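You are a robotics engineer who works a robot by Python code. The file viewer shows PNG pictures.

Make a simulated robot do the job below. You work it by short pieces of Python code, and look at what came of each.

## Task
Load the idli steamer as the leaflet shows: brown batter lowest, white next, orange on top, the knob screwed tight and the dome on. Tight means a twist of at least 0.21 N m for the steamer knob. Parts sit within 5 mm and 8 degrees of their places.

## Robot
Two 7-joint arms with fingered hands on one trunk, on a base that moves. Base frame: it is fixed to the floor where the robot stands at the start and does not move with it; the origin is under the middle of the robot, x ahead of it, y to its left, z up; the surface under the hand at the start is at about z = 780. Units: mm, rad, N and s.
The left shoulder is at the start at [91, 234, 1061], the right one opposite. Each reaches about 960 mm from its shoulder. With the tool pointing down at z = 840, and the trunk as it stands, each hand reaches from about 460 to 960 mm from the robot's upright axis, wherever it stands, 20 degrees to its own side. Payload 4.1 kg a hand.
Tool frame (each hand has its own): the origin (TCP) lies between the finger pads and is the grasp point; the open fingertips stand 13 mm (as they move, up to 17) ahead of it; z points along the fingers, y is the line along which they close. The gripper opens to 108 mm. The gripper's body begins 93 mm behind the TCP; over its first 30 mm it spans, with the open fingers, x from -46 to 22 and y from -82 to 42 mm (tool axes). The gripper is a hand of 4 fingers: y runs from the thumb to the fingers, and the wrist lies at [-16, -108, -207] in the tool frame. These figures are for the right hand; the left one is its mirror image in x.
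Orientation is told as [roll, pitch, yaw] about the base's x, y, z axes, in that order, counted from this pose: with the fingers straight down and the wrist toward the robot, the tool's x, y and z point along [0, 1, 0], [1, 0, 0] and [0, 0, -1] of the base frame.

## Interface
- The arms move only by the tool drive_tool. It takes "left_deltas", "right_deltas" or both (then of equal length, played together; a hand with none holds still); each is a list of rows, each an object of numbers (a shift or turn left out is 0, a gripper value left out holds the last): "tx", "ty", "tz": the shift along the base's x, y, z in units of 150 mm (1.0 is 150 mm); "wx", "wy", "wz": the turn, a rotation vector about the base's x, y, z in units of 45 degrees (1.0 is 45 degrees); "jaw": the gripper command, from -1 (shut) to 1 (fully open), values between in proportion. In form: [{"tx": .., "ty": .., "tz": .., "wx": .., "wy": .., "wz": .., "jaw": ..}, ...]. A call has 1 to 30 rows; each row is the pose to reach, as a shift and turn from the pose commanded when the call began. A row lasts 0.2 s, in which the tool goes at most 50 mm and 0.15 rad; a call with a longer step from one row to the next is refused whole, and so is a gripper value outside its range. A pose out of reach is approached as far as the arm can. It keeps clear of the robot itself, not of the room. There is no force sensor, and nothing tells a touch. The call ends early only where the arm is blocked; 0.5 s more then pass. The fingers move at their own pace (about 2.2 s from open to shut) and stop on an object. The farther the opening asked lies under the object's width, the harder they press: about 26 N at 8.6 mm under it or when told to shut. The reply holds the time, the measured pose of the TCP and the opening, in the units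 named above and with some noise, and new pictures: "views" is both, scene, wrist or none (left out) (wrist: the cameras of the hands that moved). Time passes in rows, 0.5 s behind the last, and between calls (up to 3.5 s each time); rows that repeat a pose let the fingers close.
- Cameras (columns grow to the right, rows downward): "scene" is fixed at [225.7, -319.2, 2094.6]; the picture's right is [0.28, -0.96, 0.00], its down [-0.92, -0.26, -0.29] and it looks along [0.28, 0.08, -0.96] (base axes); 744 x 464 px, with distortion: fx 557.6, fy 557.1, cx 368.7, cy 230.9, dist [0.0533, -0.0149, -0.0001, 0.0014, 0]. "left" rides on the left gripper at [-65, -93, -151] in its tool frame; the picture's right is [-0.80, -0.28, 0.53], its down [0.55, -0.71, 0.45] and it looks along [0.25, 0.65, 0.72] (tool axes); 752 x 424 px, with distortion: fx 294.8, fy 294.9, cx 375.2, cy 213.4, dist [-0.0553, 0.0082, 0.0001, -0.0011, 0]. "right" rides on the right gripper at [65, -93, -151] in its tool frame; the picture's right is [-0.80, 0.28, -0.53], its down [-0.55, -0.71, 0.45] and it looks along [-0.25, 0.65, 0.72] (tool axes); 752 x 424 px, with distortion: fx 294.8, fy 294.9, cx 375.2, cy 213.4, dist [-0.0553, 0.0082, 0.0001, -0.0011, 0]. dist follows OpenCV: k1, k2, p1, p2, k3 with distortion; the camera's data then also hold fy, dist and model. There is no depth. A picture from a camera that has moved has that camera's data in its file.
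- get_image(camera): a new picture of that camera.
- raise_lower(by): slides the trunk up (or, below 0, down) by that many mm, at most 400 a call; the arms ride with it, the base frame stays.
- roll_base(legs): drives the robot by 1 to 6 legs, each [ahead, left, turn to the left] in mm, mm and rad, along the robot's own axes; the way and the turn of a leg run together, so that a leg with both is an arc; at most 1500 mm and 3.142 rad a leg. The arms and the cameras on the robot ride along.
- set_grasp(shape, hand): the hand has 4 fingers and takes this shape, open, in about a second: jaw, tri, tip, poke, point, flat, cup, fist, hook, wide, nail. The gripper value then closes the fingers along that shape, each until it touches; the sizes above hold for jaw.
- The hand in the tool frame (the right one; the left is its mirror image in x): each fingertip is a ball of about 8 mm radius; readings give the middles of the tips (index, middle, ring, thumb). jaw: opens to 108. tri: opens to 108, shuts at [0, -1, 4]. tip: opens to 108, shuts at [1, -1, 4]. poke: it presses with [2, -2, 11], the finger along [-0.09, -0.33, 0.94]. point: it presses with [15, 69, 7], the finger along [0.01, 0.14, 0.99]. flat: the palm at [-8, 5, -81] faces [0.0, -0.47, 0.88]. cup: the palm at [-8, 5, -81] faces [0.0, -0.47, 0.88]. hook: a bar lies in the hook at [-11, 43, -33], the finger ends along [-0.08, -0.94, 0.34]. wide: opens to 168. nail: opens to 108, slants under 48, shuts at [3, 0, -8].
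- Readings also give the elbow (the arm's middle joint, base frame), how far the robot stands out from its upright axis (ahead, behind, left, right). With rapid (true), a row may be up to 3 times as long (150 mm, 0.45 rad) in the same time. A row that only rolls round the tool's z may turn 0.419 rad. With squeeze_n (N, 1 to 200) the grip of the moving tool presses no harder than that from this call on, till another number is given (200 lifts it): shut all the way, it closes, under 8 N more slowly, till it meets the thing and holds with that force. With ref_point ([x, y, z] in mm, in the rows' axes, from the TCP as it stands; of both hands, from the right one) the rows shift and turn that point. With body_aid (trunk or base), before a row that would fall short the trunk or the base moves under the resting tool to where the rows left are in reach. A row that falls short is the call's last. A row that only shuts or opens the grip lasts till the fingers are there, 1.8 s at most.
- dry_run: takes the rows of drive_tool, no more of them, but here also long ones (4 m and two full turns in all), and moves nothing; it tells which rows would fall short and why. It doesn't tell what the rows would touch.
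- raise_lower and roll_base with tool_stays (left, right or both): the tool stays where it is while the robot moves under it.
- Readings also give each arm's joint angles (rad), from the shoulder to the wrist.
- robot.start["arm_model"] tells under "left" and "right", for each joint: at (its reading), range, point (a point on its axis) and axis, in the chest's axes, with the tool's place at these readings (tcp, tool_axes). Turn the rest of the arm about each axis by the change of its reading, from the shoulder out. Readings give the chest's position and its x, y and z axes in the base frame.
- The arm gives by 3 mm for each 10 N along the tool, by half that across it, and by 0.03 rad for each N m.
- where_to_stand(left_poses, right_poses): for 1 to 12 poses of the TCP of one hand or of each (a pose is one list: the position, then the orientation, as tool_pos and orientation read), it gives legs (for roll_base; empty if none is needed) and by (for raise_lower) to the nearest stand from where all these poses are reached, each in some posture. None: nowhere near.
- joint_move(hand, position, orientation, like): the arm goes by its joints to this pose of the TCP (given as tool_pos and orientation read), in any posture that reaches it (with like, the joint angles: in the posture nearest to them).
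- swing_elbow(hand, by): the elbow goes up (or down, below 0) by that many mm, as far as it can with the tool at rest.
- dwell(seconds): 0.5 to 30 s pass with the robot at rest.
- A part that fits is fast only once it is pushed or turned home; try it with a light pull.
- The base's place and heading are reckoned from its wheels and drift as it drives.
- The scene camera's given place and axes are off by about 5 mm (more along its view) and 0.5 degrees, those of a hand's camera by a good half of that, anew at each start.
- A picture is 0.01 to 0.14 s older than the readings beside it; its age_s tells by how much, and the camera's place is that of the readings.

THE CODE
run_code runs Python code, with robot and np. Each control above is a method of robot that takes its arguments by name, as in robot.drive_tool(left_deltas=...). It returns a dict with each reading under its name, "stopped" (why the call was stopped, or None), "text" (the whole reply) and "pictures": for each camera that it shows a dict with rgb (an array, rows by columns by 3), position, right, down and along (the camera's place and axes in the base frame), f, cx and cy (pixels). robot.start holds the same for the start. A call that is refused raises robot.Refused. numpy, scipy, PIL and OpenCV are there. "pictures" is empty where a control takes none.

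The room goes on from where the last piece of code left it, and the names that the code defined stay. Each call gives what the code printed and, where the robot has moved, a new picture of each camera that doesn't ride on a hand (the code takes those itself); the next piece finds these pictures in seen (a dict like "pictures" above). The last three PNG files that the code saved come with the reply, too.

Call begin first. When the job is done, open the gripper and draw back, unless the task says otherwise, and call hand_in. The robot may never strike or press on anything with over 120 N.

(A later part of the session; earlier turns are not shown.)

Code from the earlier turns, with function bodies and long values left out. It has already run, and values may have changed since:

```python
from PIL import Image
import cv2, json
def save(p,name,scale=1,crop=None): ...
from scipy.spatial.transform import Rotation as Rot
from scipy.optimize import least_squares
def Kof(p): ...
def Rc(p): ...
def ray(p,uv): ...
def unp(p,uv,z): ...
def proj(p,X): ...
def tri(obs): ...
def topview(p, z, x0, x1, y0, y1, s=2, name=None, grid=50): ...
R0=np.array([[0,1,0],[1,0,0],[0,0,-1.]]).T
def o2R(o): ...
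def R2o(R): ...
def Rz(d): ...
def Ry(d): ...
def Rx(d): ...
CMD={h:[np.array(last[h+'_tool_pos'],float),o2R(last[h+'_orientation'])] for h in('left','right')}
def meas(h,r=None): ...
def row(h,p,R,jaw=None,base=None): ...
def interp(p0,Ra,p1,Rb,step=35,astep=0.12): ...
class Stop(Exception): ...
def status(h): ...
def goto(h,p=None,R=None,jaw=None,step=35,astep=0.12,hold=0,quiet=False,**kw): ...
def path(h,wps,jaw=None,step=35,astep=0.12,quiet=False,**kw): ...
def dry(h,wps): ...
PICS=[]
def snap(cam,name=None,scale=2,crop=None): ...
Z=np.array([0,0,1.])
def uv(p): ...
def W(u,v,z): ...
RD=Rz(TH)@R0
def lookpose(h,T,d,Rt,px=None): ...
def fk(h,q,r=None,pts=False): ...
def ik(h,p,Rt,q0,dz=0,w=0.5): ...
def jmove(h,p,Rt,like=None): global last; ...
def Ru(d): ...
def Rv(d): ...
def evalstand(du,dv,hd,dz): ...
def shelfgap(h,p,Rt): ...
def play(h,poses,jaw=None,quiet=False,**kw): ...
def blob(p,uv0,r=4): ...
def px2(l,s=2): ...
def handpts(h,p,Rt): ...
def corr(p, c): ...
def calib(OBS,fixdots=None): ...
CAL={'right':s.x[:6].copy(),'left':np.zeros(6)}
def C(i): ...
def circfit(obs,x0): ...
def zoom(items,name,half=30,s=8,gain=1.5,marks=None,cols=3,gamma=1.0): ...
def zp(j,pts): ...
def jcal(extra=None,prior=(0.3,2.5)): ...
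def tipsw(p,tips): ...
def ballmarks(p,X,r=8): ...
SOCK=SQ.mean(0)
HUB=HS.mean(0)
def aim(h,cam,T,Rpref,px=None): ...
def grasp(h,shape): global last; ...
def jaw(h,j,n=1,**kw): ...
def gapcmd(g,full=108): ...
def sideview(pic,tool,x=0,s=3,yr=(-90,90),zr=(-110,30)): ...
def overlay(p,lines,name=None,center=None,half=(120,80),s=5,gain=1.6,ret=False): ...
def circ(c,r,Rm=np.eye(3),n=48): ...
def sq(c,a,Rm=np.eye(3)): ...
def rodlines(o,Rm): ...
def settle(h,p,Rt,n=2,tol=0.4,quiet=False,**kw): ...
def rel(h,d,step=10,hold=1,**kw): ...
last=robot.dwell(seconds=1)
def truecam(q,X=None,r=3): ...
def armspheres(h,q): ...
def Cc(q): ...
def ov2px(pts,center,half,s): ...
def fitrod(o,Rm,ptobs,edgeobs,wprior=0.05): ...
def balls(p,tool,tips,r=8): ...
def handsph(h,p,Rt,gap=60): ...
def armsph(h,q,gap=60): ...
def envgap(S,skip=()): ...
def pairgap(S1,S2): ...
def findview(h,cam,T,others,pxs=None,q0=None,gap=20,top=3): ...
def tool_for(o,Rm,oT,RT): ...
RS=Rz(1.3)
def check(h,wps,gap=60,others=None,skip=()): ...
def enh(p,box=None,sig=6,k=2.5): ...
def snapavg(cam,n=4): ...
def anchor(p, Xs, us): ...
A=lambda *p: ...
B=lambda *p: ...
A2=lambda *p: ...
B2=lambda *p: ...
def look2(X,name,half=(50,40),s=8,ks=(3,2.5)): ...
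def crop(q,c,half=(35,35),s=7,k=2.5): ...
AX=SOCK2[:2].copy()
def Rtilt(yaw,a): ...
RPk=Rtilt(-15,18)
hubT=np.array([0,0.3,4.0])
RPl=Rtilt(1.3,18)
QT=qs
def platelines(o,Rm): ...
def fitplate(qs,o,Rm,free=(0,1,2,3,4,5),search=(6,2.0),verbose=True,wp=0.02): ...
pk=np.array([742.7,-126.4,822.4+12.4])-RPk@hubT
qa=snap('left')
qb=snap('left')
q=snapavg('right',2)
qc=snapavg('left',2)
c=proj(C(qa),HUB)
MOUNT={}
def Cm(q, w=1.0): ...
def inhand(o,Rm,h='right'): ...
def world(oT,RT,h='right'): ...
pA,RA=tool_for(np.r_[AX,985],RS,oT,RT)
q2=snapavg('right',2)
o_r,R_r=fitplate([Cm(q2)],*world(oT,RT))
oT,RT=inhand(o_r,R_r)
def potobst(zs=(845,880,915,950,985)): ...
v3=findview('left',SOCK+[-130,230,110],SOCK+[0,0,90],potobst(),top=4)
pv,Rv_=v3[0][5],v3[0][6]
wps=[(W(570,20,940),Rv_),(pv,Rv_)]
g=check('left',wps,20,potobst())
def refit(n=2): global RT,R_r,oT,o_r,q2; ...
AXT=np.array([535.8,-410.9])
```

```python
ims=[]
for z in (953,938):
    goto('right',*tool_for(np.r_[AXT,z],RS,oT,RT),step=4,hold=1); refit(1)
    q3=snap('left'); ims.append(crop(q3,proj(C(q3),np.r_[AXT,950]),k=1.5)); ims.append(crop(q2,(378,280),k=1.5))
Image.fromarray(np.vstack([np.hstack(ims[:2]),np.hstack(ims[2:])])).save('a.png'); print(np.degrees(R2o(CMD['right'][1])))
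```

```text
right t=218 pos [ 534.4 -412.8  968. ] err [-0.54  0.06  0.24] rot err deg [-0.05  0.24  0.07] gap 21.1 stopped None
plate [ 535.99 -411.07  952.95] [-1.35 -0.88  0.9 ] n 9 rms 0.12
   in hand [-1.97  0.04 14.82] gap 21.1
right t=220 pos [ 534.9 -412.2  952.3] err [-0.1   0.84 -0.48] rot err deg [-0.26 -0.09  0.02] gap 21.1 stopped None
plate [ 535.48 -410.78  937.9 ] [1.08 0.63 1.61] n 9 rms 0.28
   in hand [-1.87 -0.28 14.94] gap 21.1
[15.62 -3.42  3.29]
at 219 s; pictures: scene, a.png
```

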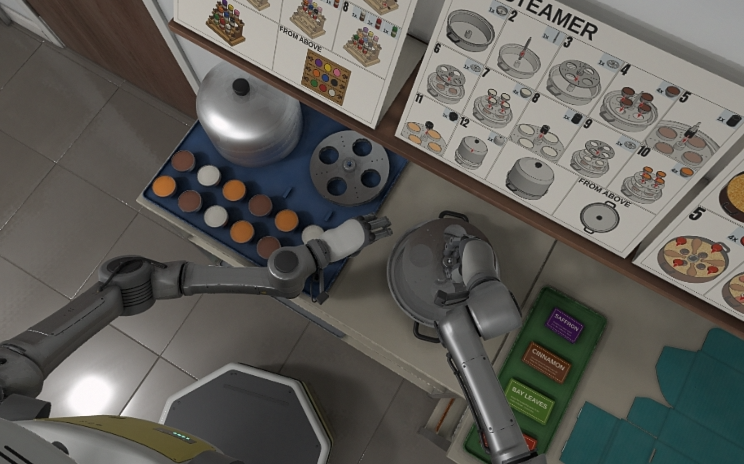

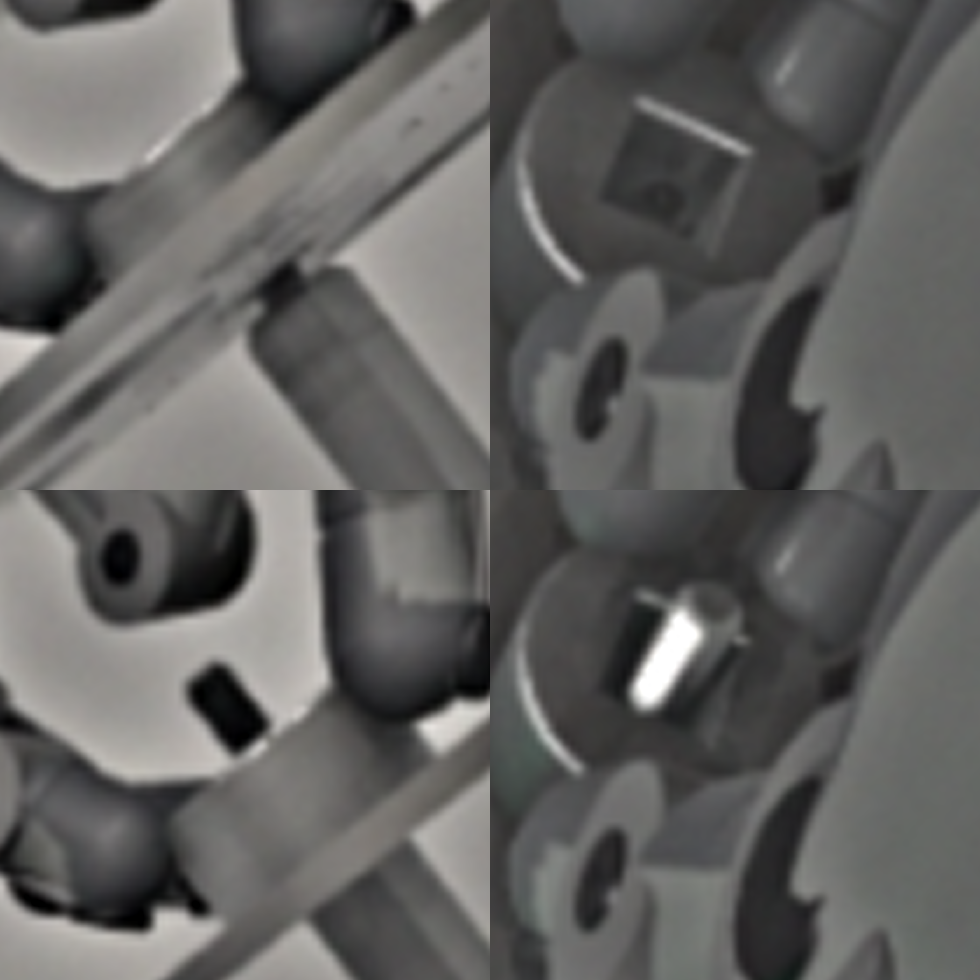

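```python
RTool=Rot.from_euler('xyz',[17,-3.2,3],degrees=True).as_matrix()@R0
ims=[]
for z in (905,875,858):
    goto('right',np.r_[AXT,z]-RTool@oT,RTool,step=6,hold=1); refit(1)
    q3=snap('left'); ims.append(crop(q3,proj(C(q3),np.r_[AXT,925]),half=(80,80),s=3,k=1.2))
Image.fromarray(np.hstack(ims)).save('a.png'); save(q2,'b.png',2)
```

```text
right t=221 pos [ 533.9 -412.8  919.2] err [-1.49  0.71 -0.62] rot err deg [ 0.12  0.23 -0.19] gap 21.2 stopped None
plate [ 535.92 -410.93  905.02] [1.87 0.67 1.45] n 9 rms 0.15
   in hand [-1.89 -0.16 14.92] gap 21.2
right t=223 pos [ 535.  -413.3  890.3] err [-0.27  0.18  0.5 ] rot err deg [ 0.12  0.23 -0.19] gap 21.2 stopped None
plate [ 535.85 -410.85  874.86] [1.27 0.23 1.35] n 9 rms 0.17
   in hand [-1.89 -0.11 15.07] gap 21.2
right t=225 pos [ 535.  -413.9  872.3] err [-0.21 -0.37 -0.65] rot err deg [ 0.12  0.23 -0.19] gap 21.2 stopped None
plate [ 535.75 -410.96  857.88] [ 1.25 -0.    1.36] n 9 rms 0.11
   in hand [-1.98 -0.17 15.17] gap 21.2
at 225 s; pictures: scene, a.png, b.png
```

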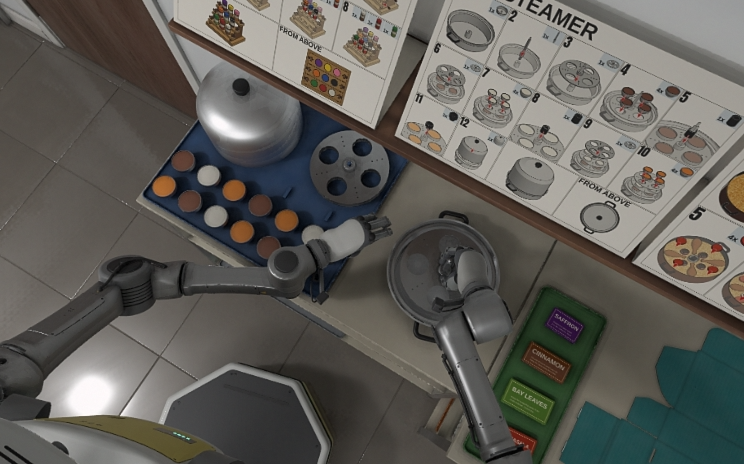

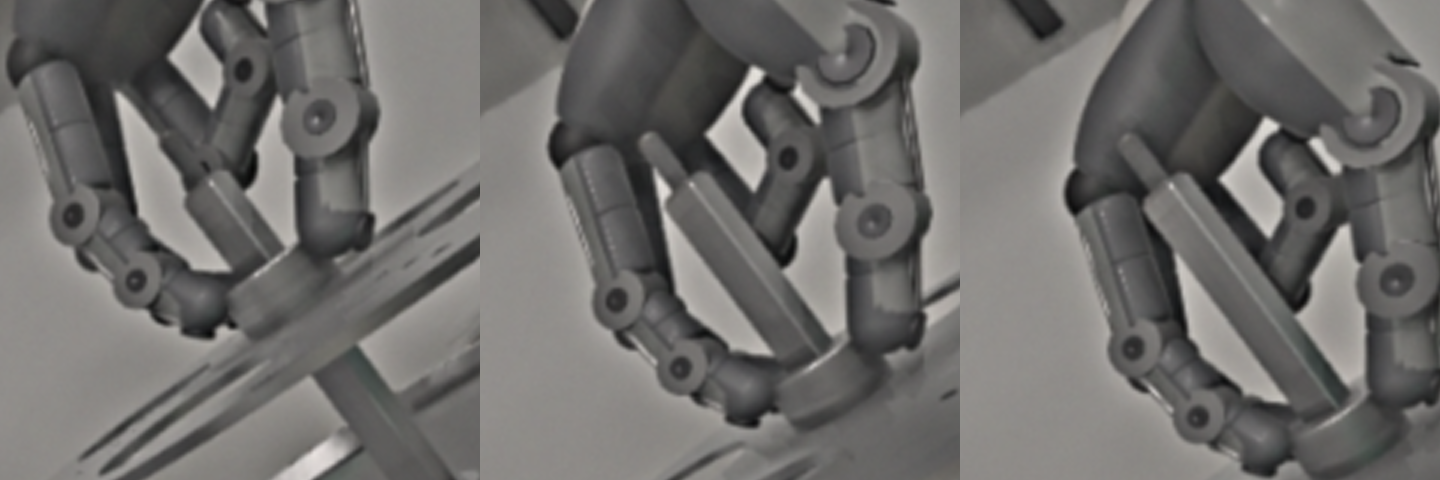

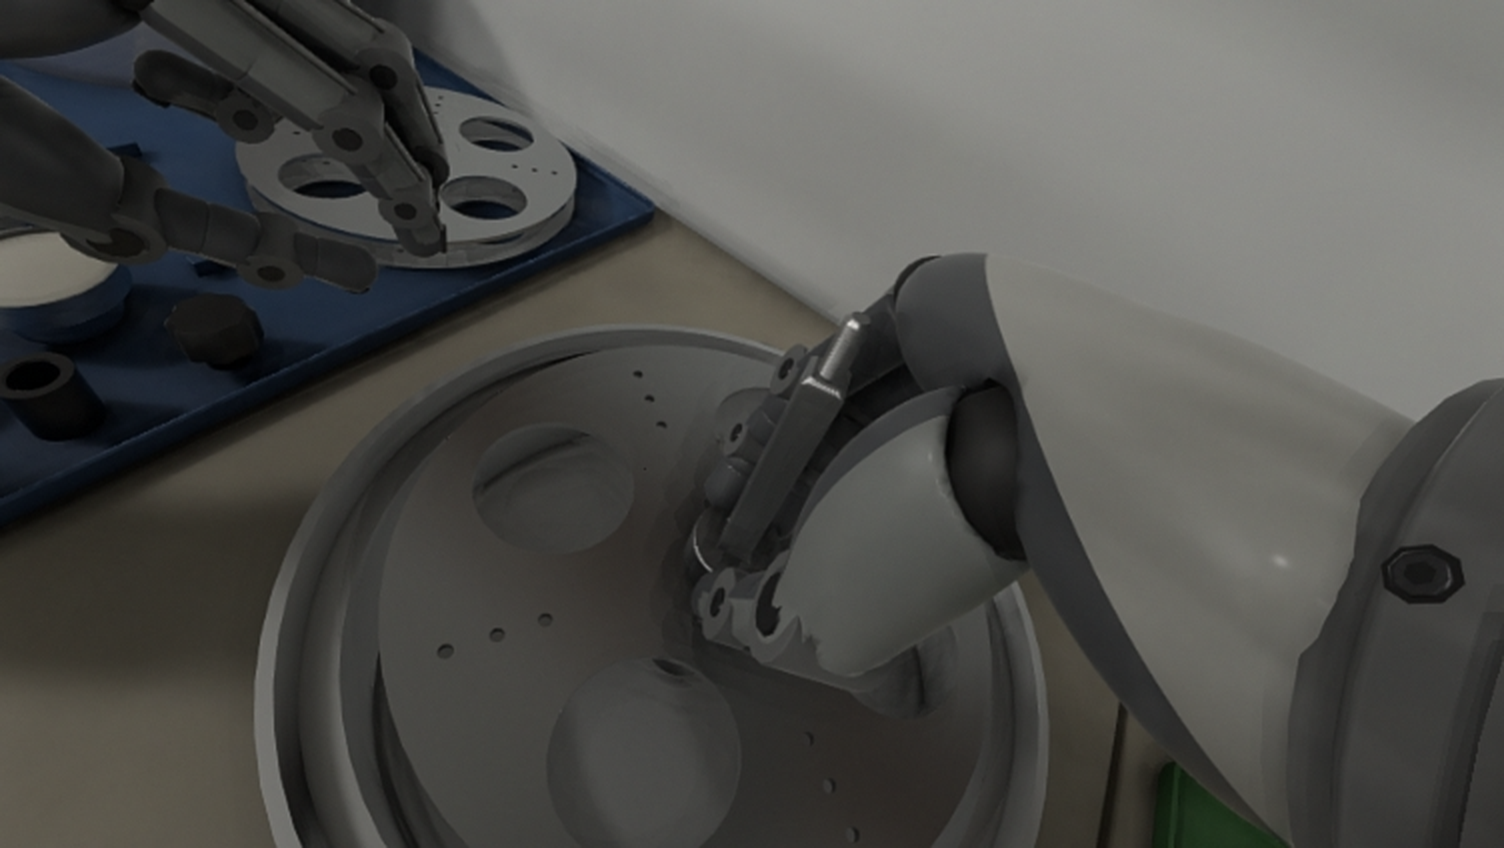

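```python
for z in (846,842,839.5):
    goto('right',np.r_[AXT,z]-RTool@oT,RTool,step=3,hold=1); refit(1); o,Rm=fitplate([C(q2)|{'anch':1}],o_r,R_r)
save(q2,'b.png',2)
```

```text
right t=226 pos [ 534.9 -412.5  861.5] err [-0.36  0.97  0.43] rot err deg [ 0.12  0.23 -0.19] gap 21.1 stopped None
plate [ 535.79 -410.89  845.97] [ 0.65 -0.35  1.3 ] n 9 rms 0.10
   in hand [-1.98 -0.18 15.2 ] gap 21.1
plate [ 534.39 -411.68  845.88] [ 0.8  -0.14  1.06] n 9 rms 0.10
right t=227 pos [ 535.  -413.4  859.5] err [-0.27  0.08  2.4 ] rot err deg [ 0.01  0.16 -0.19] gap 21.2 stopped None
plate [ 535.7  -411.03  842.27] [-0.44  0.5   1.3 ] n 9 rms 0.10
   in hand [-2.01 -0.27 14.9 ] gap 21.2
plate [ 535.27 -411.66  844.45] [-0.35  0.71  1.08] n 9 rms 0.10
right t=228 pos [ 535.  -413.6  859.1] err [-0.37 -0.24  4.77] rot err deg [ 0.01  0.11 -0.02] gap 21.1 stopped None
plate [ 535.73 -410.88  839.91] [-0.36  0.58  1.26] n 9 rms 0.09
   in hand [-1.87 -0.31 14.51] gap 21.1
plate [ 535.69 -412.43  844.55] [-0.33  0.63  1.15] n 9 rms 0.09
at 228 s; pictures: scene, b.png
```

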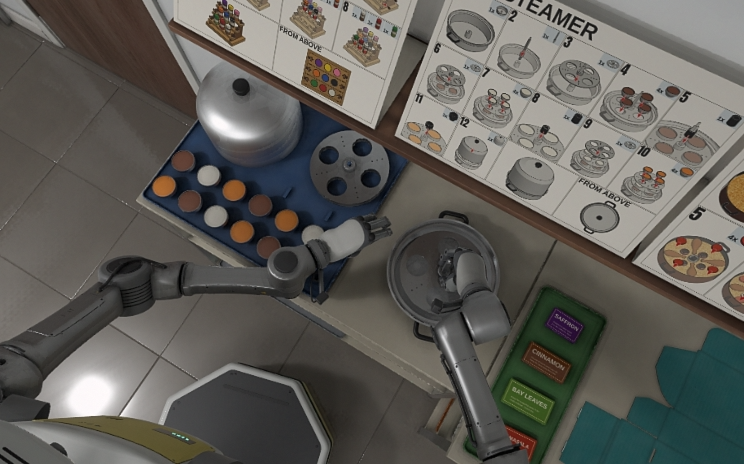

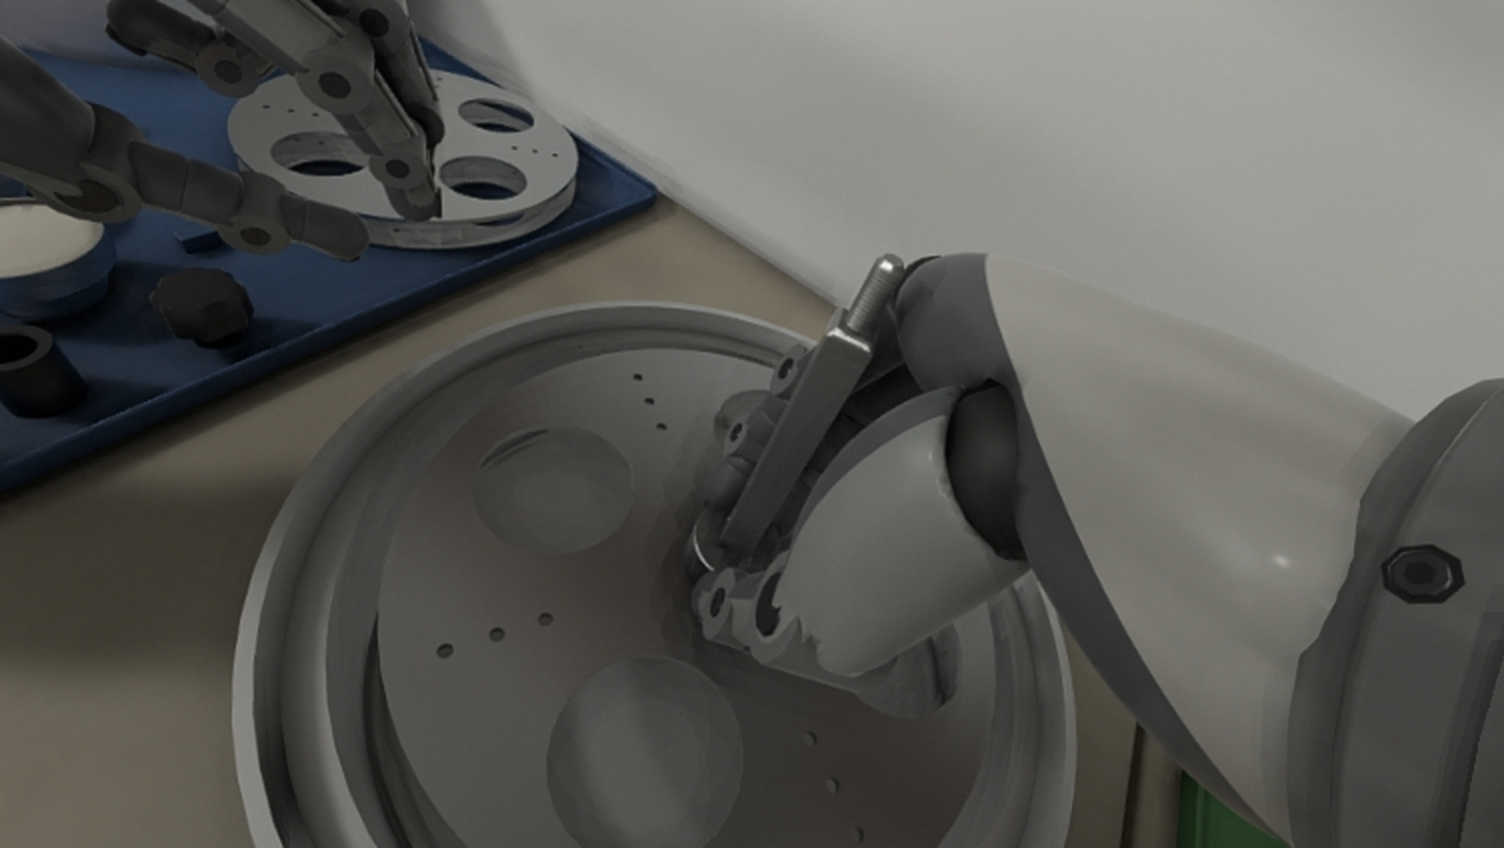

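```python
rel('right',[0,0,4.5],step=2.5,quiet=True)
jaw('right',gapcmd(50),2)
q=snap('right'); o,Rm=fitplate([Cm(q,0.5)],np.r_[AXT,844.5],RS)
rel('right',[0,-6,15],step=8,quiet=True,hold=0); rel('right',[0,-45,30],step=15,hold=2)
q2=snapavg('right',2); o,Rm=fitplate([Cm(q2,0.5)],np.r_[AXT,844.5],RS)
q3=snap('left','a.png')
overlay(Cm(q2,0.5),platelines(o,Rm),'b.png',half=(200,160),s=2.5,gain=1.5);
```

```text
right jaw -0.07 gap 50.9 [[10.1, 33.1, 4.0], [-9.2, 33.6, 4.0], [-26.8, -7.6, -59.9], [-3.0, -32.5, 2.9]]
plate [ 535.56 -411.21  844.13] [-0.55  0.51  1.32] n 9 rms 0.14
right t=233 pos [ 536.8 -463.2  904.4] err [1.43 1.16 0.57] rot err deg [ 0.07  0.17 -0.19] gap 51.0 stopped None
plate [ 536.49 -411.34  844.35] [0.06 0.68 1.59] n 12 rms 0.41
at 233 s; pictures: scene, a.png, b.png
```

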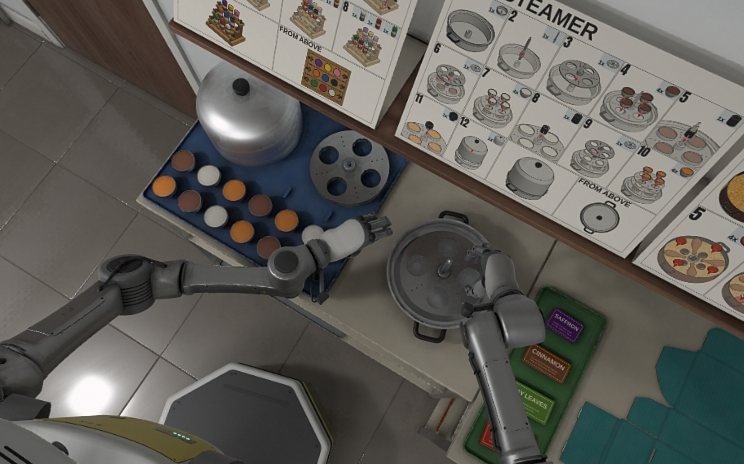

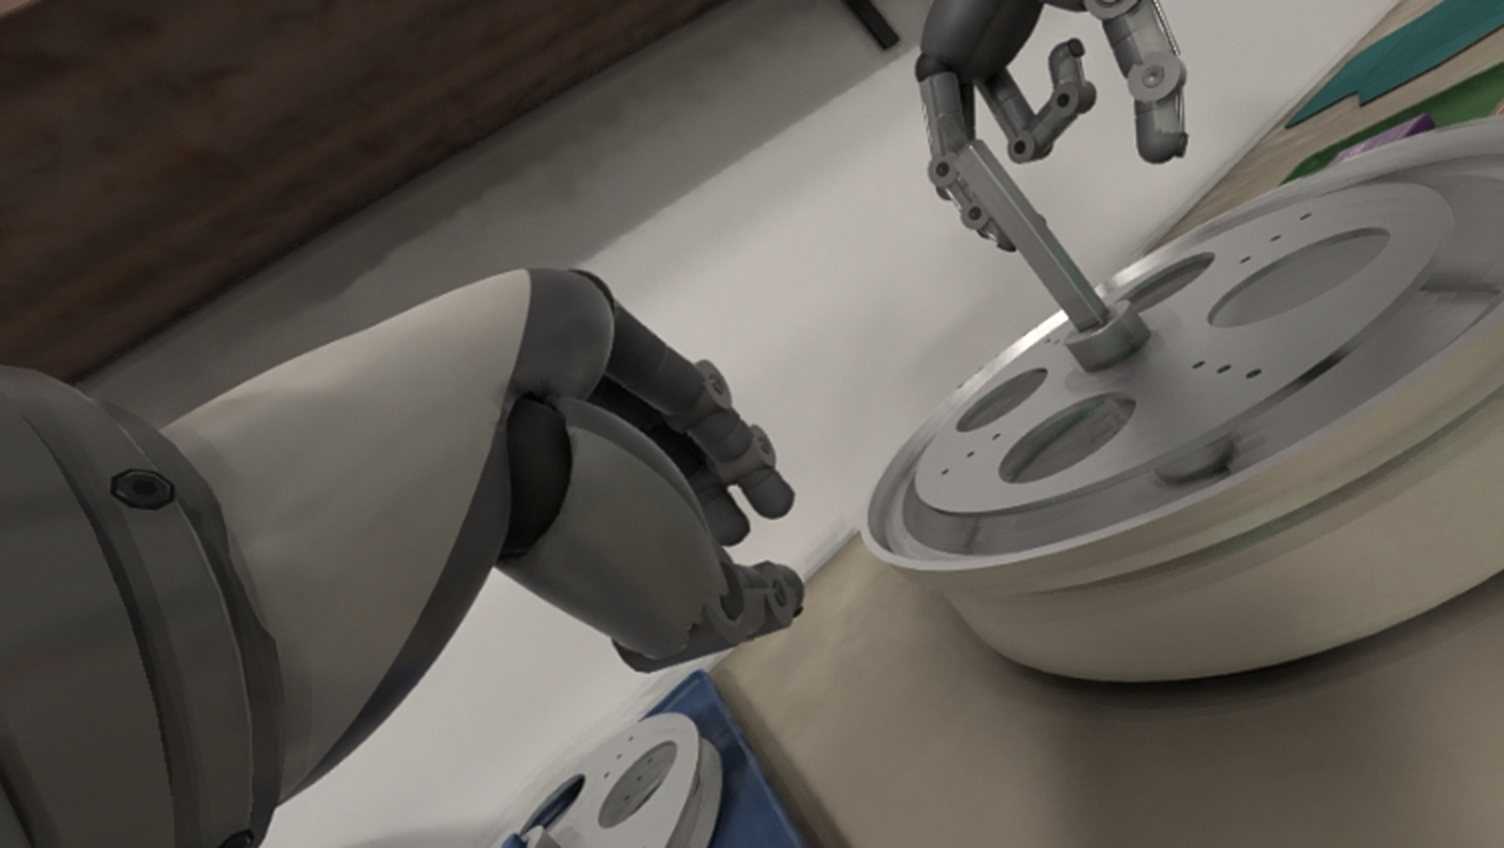

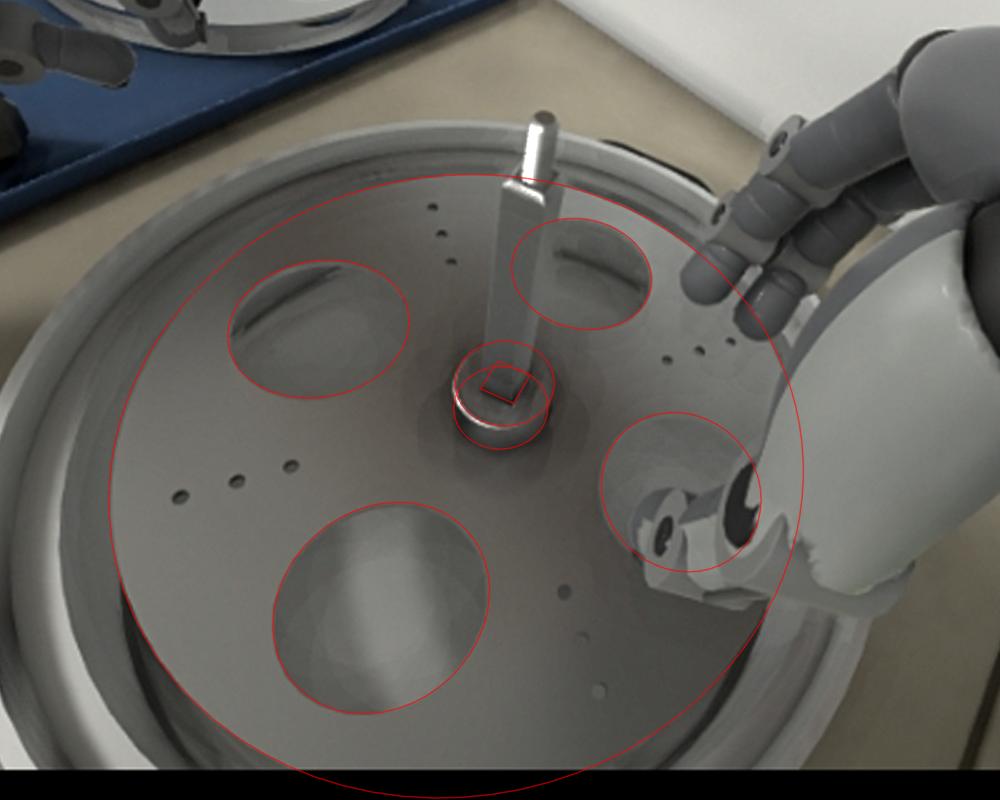

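```python
PL1=np.r_[535.8,-411.1,844.2]
Ra=Rz(-20)@Rv(5)@RD
wps=[(W(570,-20,950),CMD['left'][1]),(W(520,190,930),Ra)]
check('left',wps,20); path('left',wps); rel('left',[0,0,0],hold=1,quiet=True); QC=[snap('left','a.png')]
Rb=Rz(10)@Rv(10)@RD
wps=[(W(500,330,930),Rb)]; check('left',wps,20); path('left',wps); rel('left',[0,0,0],hold=1,quiet=True); QC.append(snap('left','b.png'))
wps=[(W(500,480,940),Rb)]; check('left',wps,20); path('left',wps); rel('left',[0,0,0],hold=1,quiet=True); QC.append(snap('left','c.png'))
print(last['left_joint angles'],last['left_elbow'])
```

```text
env gap 55 box2, other arm 184 | every row is in reach
left t=236 pos [549.   56.2 930.1] err [-1.82  0.53  0.1 ] rot err deg [-0.03 -0.14 -0.25] gap 15.4 stopped None
env gap 55 dome, other arm 467 | every row is in reach
left t=238 pos [565.  195.3 931.2] err [-1.02 -0.98  1.2 ] rot err deg [ 0.05 -0.09  0.05] gap 15.4 stopped None
env gap 60 dome, other arm 567 | every row is in reach
left t=241 pos [602.  340.5 939.3] err [-1.07 -1.13 -0.7 ] rot err deg [ 0.16 -0.1  -0.14] gap 15.4 stopped None
[1.105, 1.271, -1.227, 1.963, 1.093, -1.091, 0.986] [258.0, 569.9, 1201.8]
at 241 s; pictures: scene, a.png, b.png, c.png
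```

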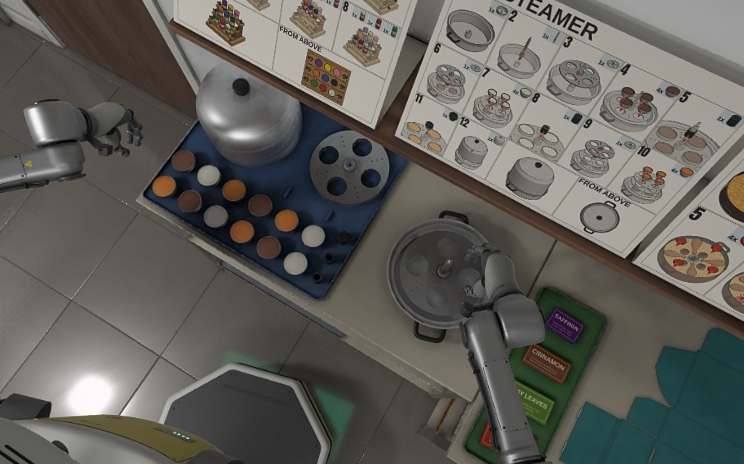

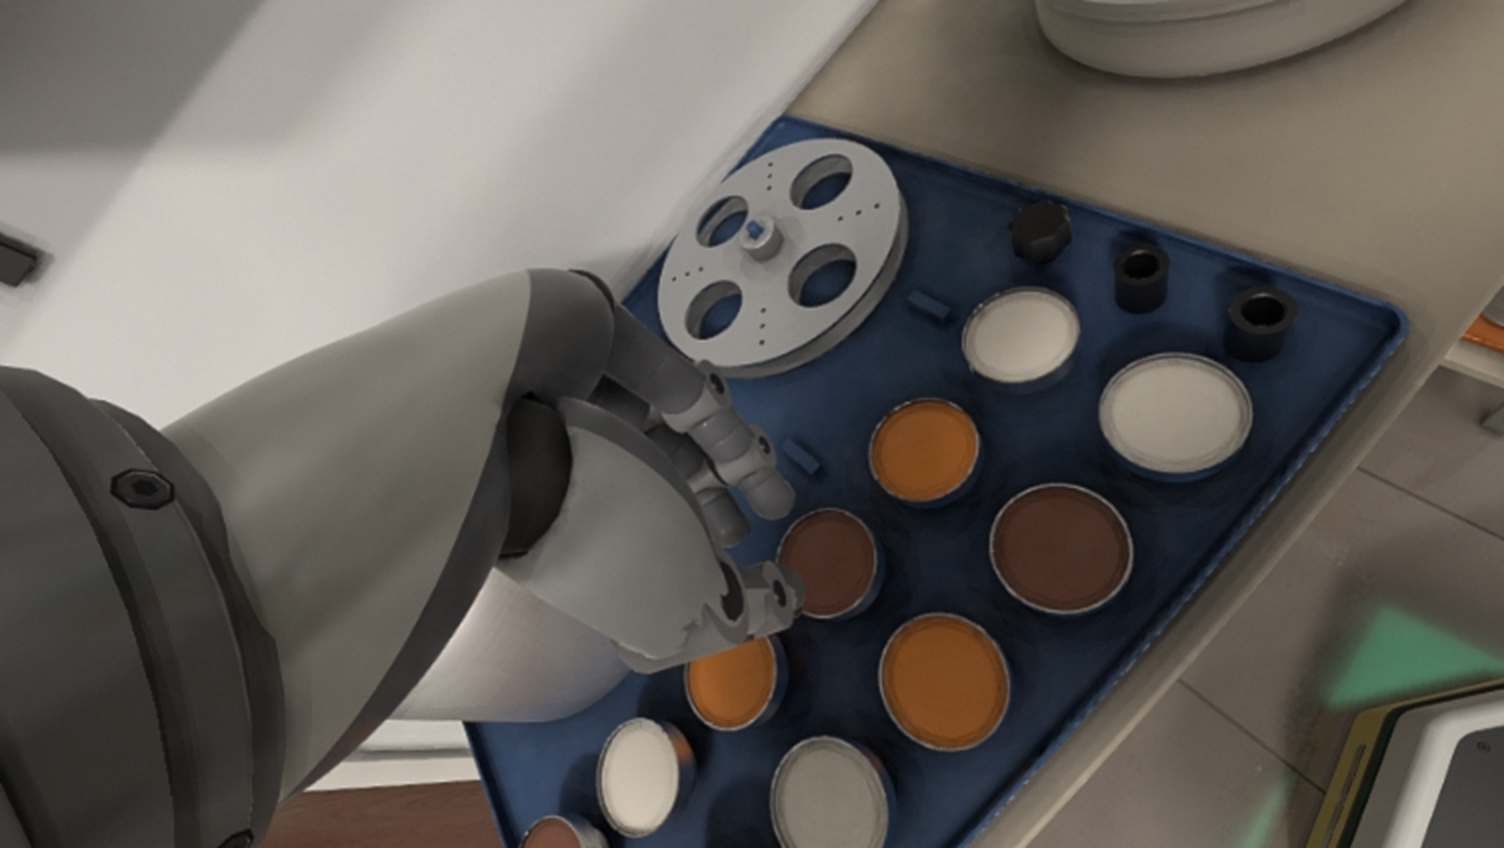

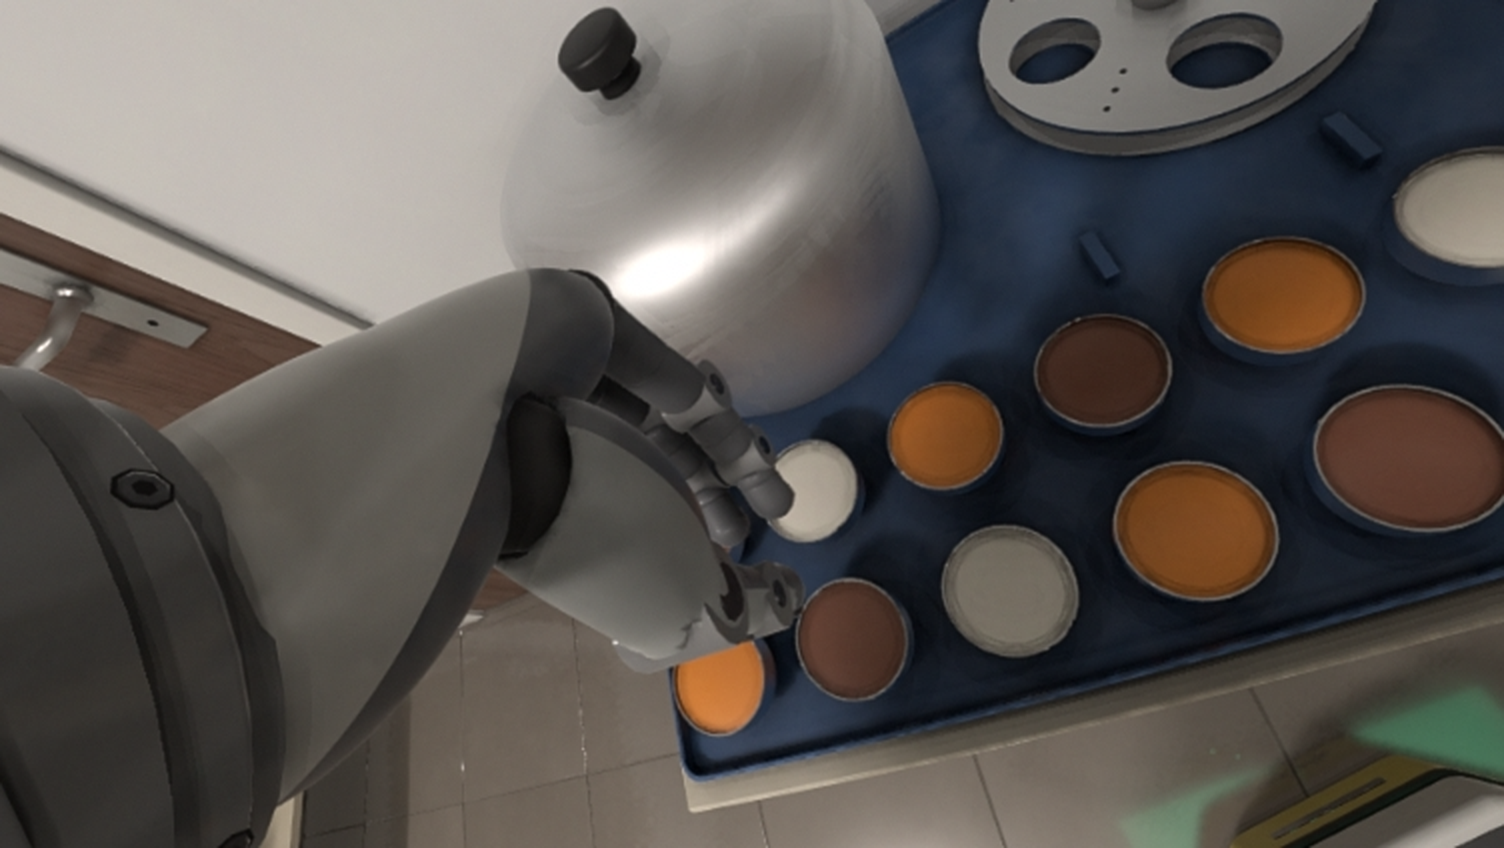

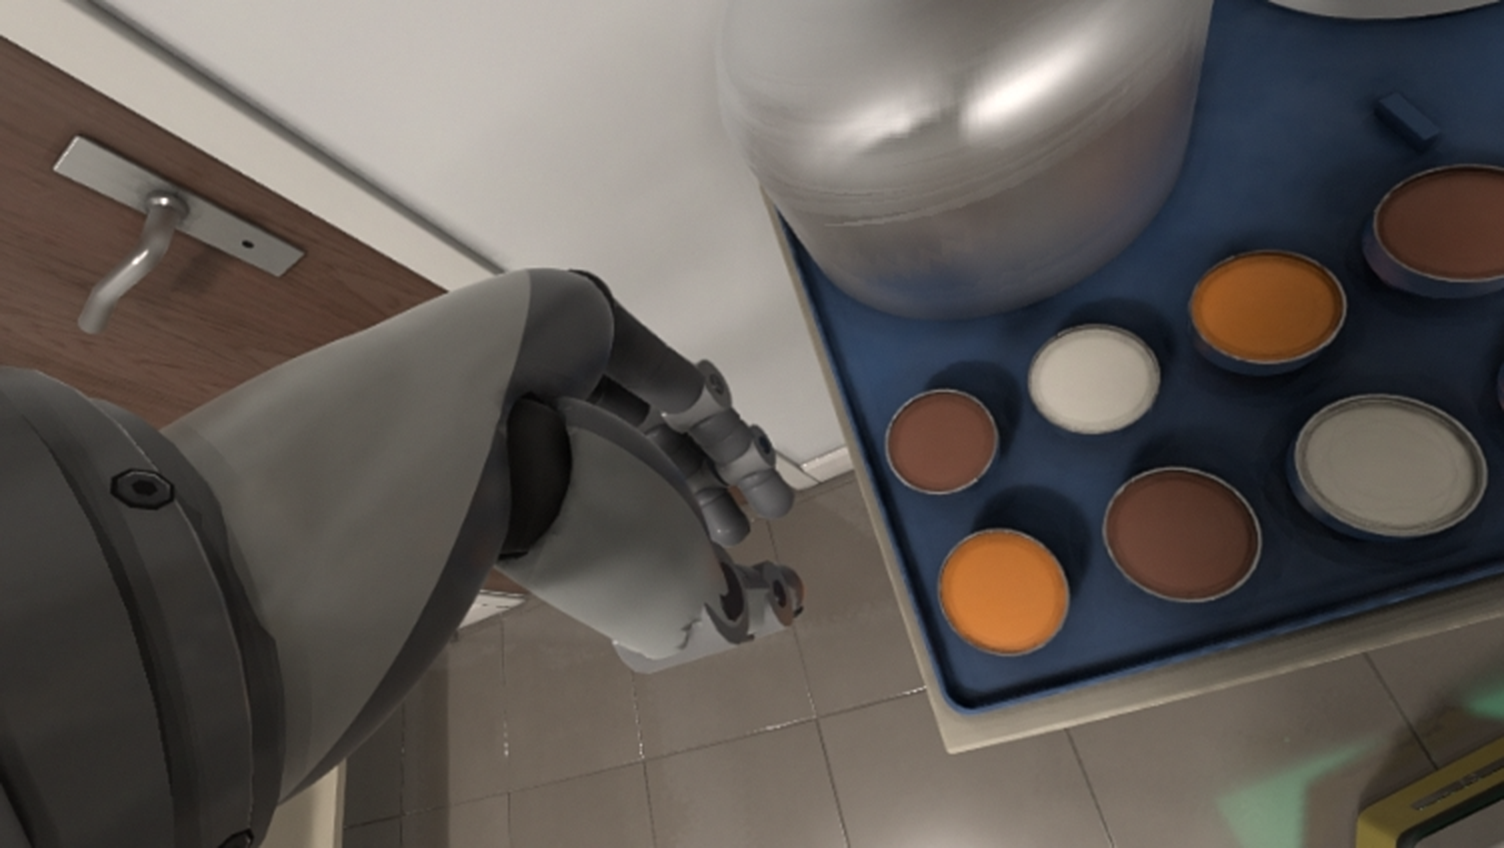

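```python
from scipy.ndimage import map_coordinates, gaussian_filter1d
def rimpts(p,c,r,Rm=np.eye(3),w=4,n=48,sign=-1,thr=3.0):
    g=p['rgb'].astype(float)[:,:,:2].mean(2); out=[]
    rs=np.arange(r-w,r+w+0.01,0.2)
    for t in np.linspace(0,2*np.pi,n,endpoint=False):
        d=Rm[:,0]*np.cos(t)+Rm[:,1]*np.sin(t); u=proj(p,np.array(c)+np.outer(rs,d))
        if u.min()<2 or u[:,0].max()>g.shape[1]-3 or u[:,1].max()>g.shape[0]-3: continue
        v=map_coordinates(g,[u[:,1],u[:,0]],order=1); dv=sign*gaussian_filter1d(v,2,order=1)*5
        k=np.argmax(dv[2:-2])+2
        if dv[k]>thr and 2<k<len(rs)-3: out.append(u[k])
    return np.array(out)
def fitrim(ps,c,r,freez=False,freer=False,ws=(6,3,2),sign=-1,thr=3.0):
    c=np.array(c,float)
    for w in ws:
        obs=[(p,rimpts(p,c,r,w=w,sign=sign,thr=thr)) for p in ps]; obs=[(p,u) for p,u in obs if len(u)>14]
        def un(x): return np.array([x[0],x[1],x[2] if freez else c[2]]),(x[3] if freer else r)
        def f(x):
            cc,rr=un(x); return np.concatenate([np.linalg.norm(unp(p,u,cc[2])[:,:2]-cc[:2],axis=1)-rr for p,u in obs]+[1e-3*(x-np.r_[c,r])])
        s=least_squares(f,np.r_[c,r],loss='cauchy',f_scale=0.4); c,r=un(s.x)
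    return c,r,int((np.abs(s.fun)<0.8).sum()-4),len(obs)
QCm=[Cm(q,0.5) for q in QC]
names={(0,0):'W',(0,1):'B',(0,2):'O',(0,3):'W',(0,4):'B',(0,5):'O',(1,0):'W',(1,1):'O',(1,2):'B',(1,3):'O',(1,4):'W',(1,5):'B'}
CUPS={}
c0=np.array([544.2,-94.3,811.5]); U15=Rz(-15)@[1,0,0]; V15=Rz(-15)@[0,1,0]
for (i,j),n in names.items():
    g=c0+V15*76*j-U15*76*(1-i)
    c,r,k,m=fitrim(QCm,g,28.4,freez=False,freer=True); CUPS[(i,j)]=c; print((i,j),n,c,uv(c),round(r,2),k,m,c-g)
for key in [(1,2),(0,3),(1,3)]: print(fitrim(QCm,CUPS[key],28.4,True,True))
```

```text
(0, 0) W [469.5  -75.36 811.5 ] [473.57  42.94 811.5 ] 28.21 48 1 [-1.29 -0.73  0.  ]
(0, 1) B [489.12  -1.97 811.5 ] [474.45 118.9  811.5 ] 28.2 86 2 [-1.34 -0.75  0.  ]
(0, 2) O [508.8   71.53 811.5 ] [475.37 194.99 811.5 ] 28.24 96 2 [-1.33 -0.66  0.  ]
(0, 3) W [528.41 145.5  811.5 ] [476.1  271.51 811.5 ] 28.23 105 3 [-1.39 -0.1   0.  ]
(0, 4) B [548.17 219.04 811.5 ] [477.08 347.65 811.5 ] 28.3 71 2 [-1.3   0.03  0.  ]
(0, 5) O [567.9  292.81 811.5 ] [477.98 424.01 811.5 ] 28.22 56 2 [-1.24  0.39  0.  ]
(1, 0) W [544.25 -94.32 811.5 ] [550.68  43.03 811.5 ] 26.34 64 2 [ 0.05 -0.02  0.  ]
(1, 1) O [564.76 -22.23 811.5 ] [552.75 117.96 811.5 ] 28.26 95 2 [ 0.89 -1.34  0.  ]
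(1, 2) B [584.28  51.47 811.5 ] [553.47 194.19 811.5 ] 28.37 117 3 [ 0.74 -1.05  0.  ]
(1, 3) O [604.   125.21 811.5 ] [554.36 270.52 811.5 ] 28.32 119 3 [ 0.79 -0.72  0.  ]
(1, 4) W [624.09 198.97 811.5 ] [555.6  346.96 811.5 ] 28.13 115 3 [ 1.2  -0.37  0.  ]
(1, 5) B [643.63 272.83 811.5 ] [556.3  423.35 811.5 ] 28.4 62 2 [1.08 0.07 0.  ]
(array([584.33,  51.39, 811.35]), np.float64(28.36157245448228), 118, 3)
(array([528.45, 145.42, 811.18]), np.float64(28.234210987253636), 116, 3)
(array([604.  , 125.21, 811.56]), np.float64(28.32244280411325), 118, 3)
at 241 s; pictures: none, as the robot has not moved
```

```python
CUPS[(1,0)]=np.array([545.1,-95.9,811.5])
def profile(p,c,zr=(778,820),w=36,s=9,gain=2.2):
    d=np.array(c)-p['position']; el=np.degrees(np.arctan2(-d[2],np.hypot(*d[:2]))); d[2]=0; d/=np.linalg.norm(d); a=np.cross(d,Z)
    xs=np.arange(-w,w,1/s); zs=np.arange(zr[1],zr[0],-1/s); X,Zz=np.meshgrid(xs,zs)
    P=np.array([c[0],c[1],0])+np.outer(X.ravel(),a)+np.outer(Zz.ravel(),Z); u=proj(p,P)
    im=cv2.remap(p['rgb'],u[:,0].reshape(X.shape).astype('f4'),u[:,1].reshape(X.shape).astype('f4'),cv2.INTER_CUBIC)
    im=(255*np.clip(im/255*gain,0,1)**0.7).astype('u1'); ov=im.copy()
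    for x in range(-w//10*10,w,10): cv2.line(ov,(int((x+w)*s),0),(int((x+w)*s),im.shape[0]),(0,255,0),1); cv2.putText(ov,str(x),(int((x+w)*s),12),0,0.45,(255,255,0),1)
    for z in range(zr[0]//10*10,zr[1],10): cv2.line(ov,(0,int((zr[1]-z)*s)),(im.shape[1],int((zr[1]-z)*s)),(0,255,0),1); cv2.putText(ov,str(z),(0,int((zr[1]-z)*s)),0,0.45,(255,255,0),1)
    print('elev',el); return cv2.addWeighted(im,0.65,ov,0.35,0)
cand=[]
for q in PICS:
    c=C(q)
    for key,X in CUPS.items():
        d=X-c['position']; u=proj(c,X); 
        if d@c['along']>0.6*np.linalg.norm(d) and 40<u[0]<712 and 30<u[1]<390 and (u[0]<340 if q['cam']=='right' else u[0]>410):
            cand.append((round(np.degrees(np.arcsin(-d[2]/np.linalg.norm(d)))),round(np.linalg.norm(d)),q['idx'],key))
cand.sort(key=lambda x:x[0]+x[1]*0.06); seenk=set(); 
for c in cand[:25]: print(c)
```

```text
(21, 504, 78, (1, 0))
(21, 504, 79, (1, 0))
(21, 504, 80, (1, 0))
(26, 440, 27, (1, 1))
(26, 440, 41, (1, 1))
(26, 440, 42, (1, 1))
(26, 440, 45, (1, 1))
(27, 424, 20, (0, 1))
(27, 424, 21, (0, 1))
(27, 424, 22, (0, 1))
(27, 424, 23, (0, 1))
(27, 424, 24, (0, 1))
(27, 424, 25, (0, 1))
(23, 491, 20, (0, 2))
(23, 491, 21, (0, 2))
(23, 491, 22, (0, 2))
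(23, 491, 23, (0, 2))
(23, 491, 24, (0, 2))
(23, 491, 25, (0, 2))
(18, 576, 78, (1, 1))
(18, 576, 79, (1, 1))
(18, 576, 80, (1, 1))
(28, 414, 20, (1, 1))
(28, 414, 21, (1, 1))
(28, 414, 22, (1, 1))
at 241 s; pictures: none, as the robot has not moved
```

```python
def cuplines(c,Rm=np.eye(3)):
    up=Rm[:,2]; return [circ(c,28.3,Rm),circ(c-up*13,28.3,Rm),circ(c-up*28,20,Rm)]
a=overlay(C(25),cuplines(CUPS[(0,0)]),half=(60,50),s=6,gain=2.5)
b=overlay(C(25),cuplines(CUPS[(1,0)]),half=(60,50),s=6,gain=2.5)
Image.fromarray(np.hstack([a,b])).save('a.png')
SP=[]
for u in px2([(1141,264),(1262,311)]):
    X=unp(QCm[0],u,810); print(X)
qq=[p for p in PICS if p['cam']=='right' and 26<=p['idx']<=27][0]; print(qq['idx'])
print(tri([(QCm[0],px2([(1141,264)])[0]),(C(19),px2([(1298,425)])[0]),(C(26),px2([(214,603)])[0])]))
print(tri([(QCm[0],px2([(1262,311)])[0]),(C(26),px2([(50,552)])[0])]))
zoom([(QCm[0],(521,116)),(19,(568,205)),(26,(176,335)),(13,(198,37)),(27,(176,335)),(5,(352,295))],'b.png',30,8,4,gamma=0.7)
```

```text
[ 504.84 -146.07  810.  ]
[ 452.01 -131.02  810.  ]
27
(array([504.74, -42.39, 978.46]), [[-76.1, -34.9], [58.2, -48.3], [-10001567.0, -28641682.2]])
(array([473.91, -56.16, 983.01]), [[-51.8, -87.9], [24.2, -409.1]])
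at 241 s; pictures: a.png, b.png
```

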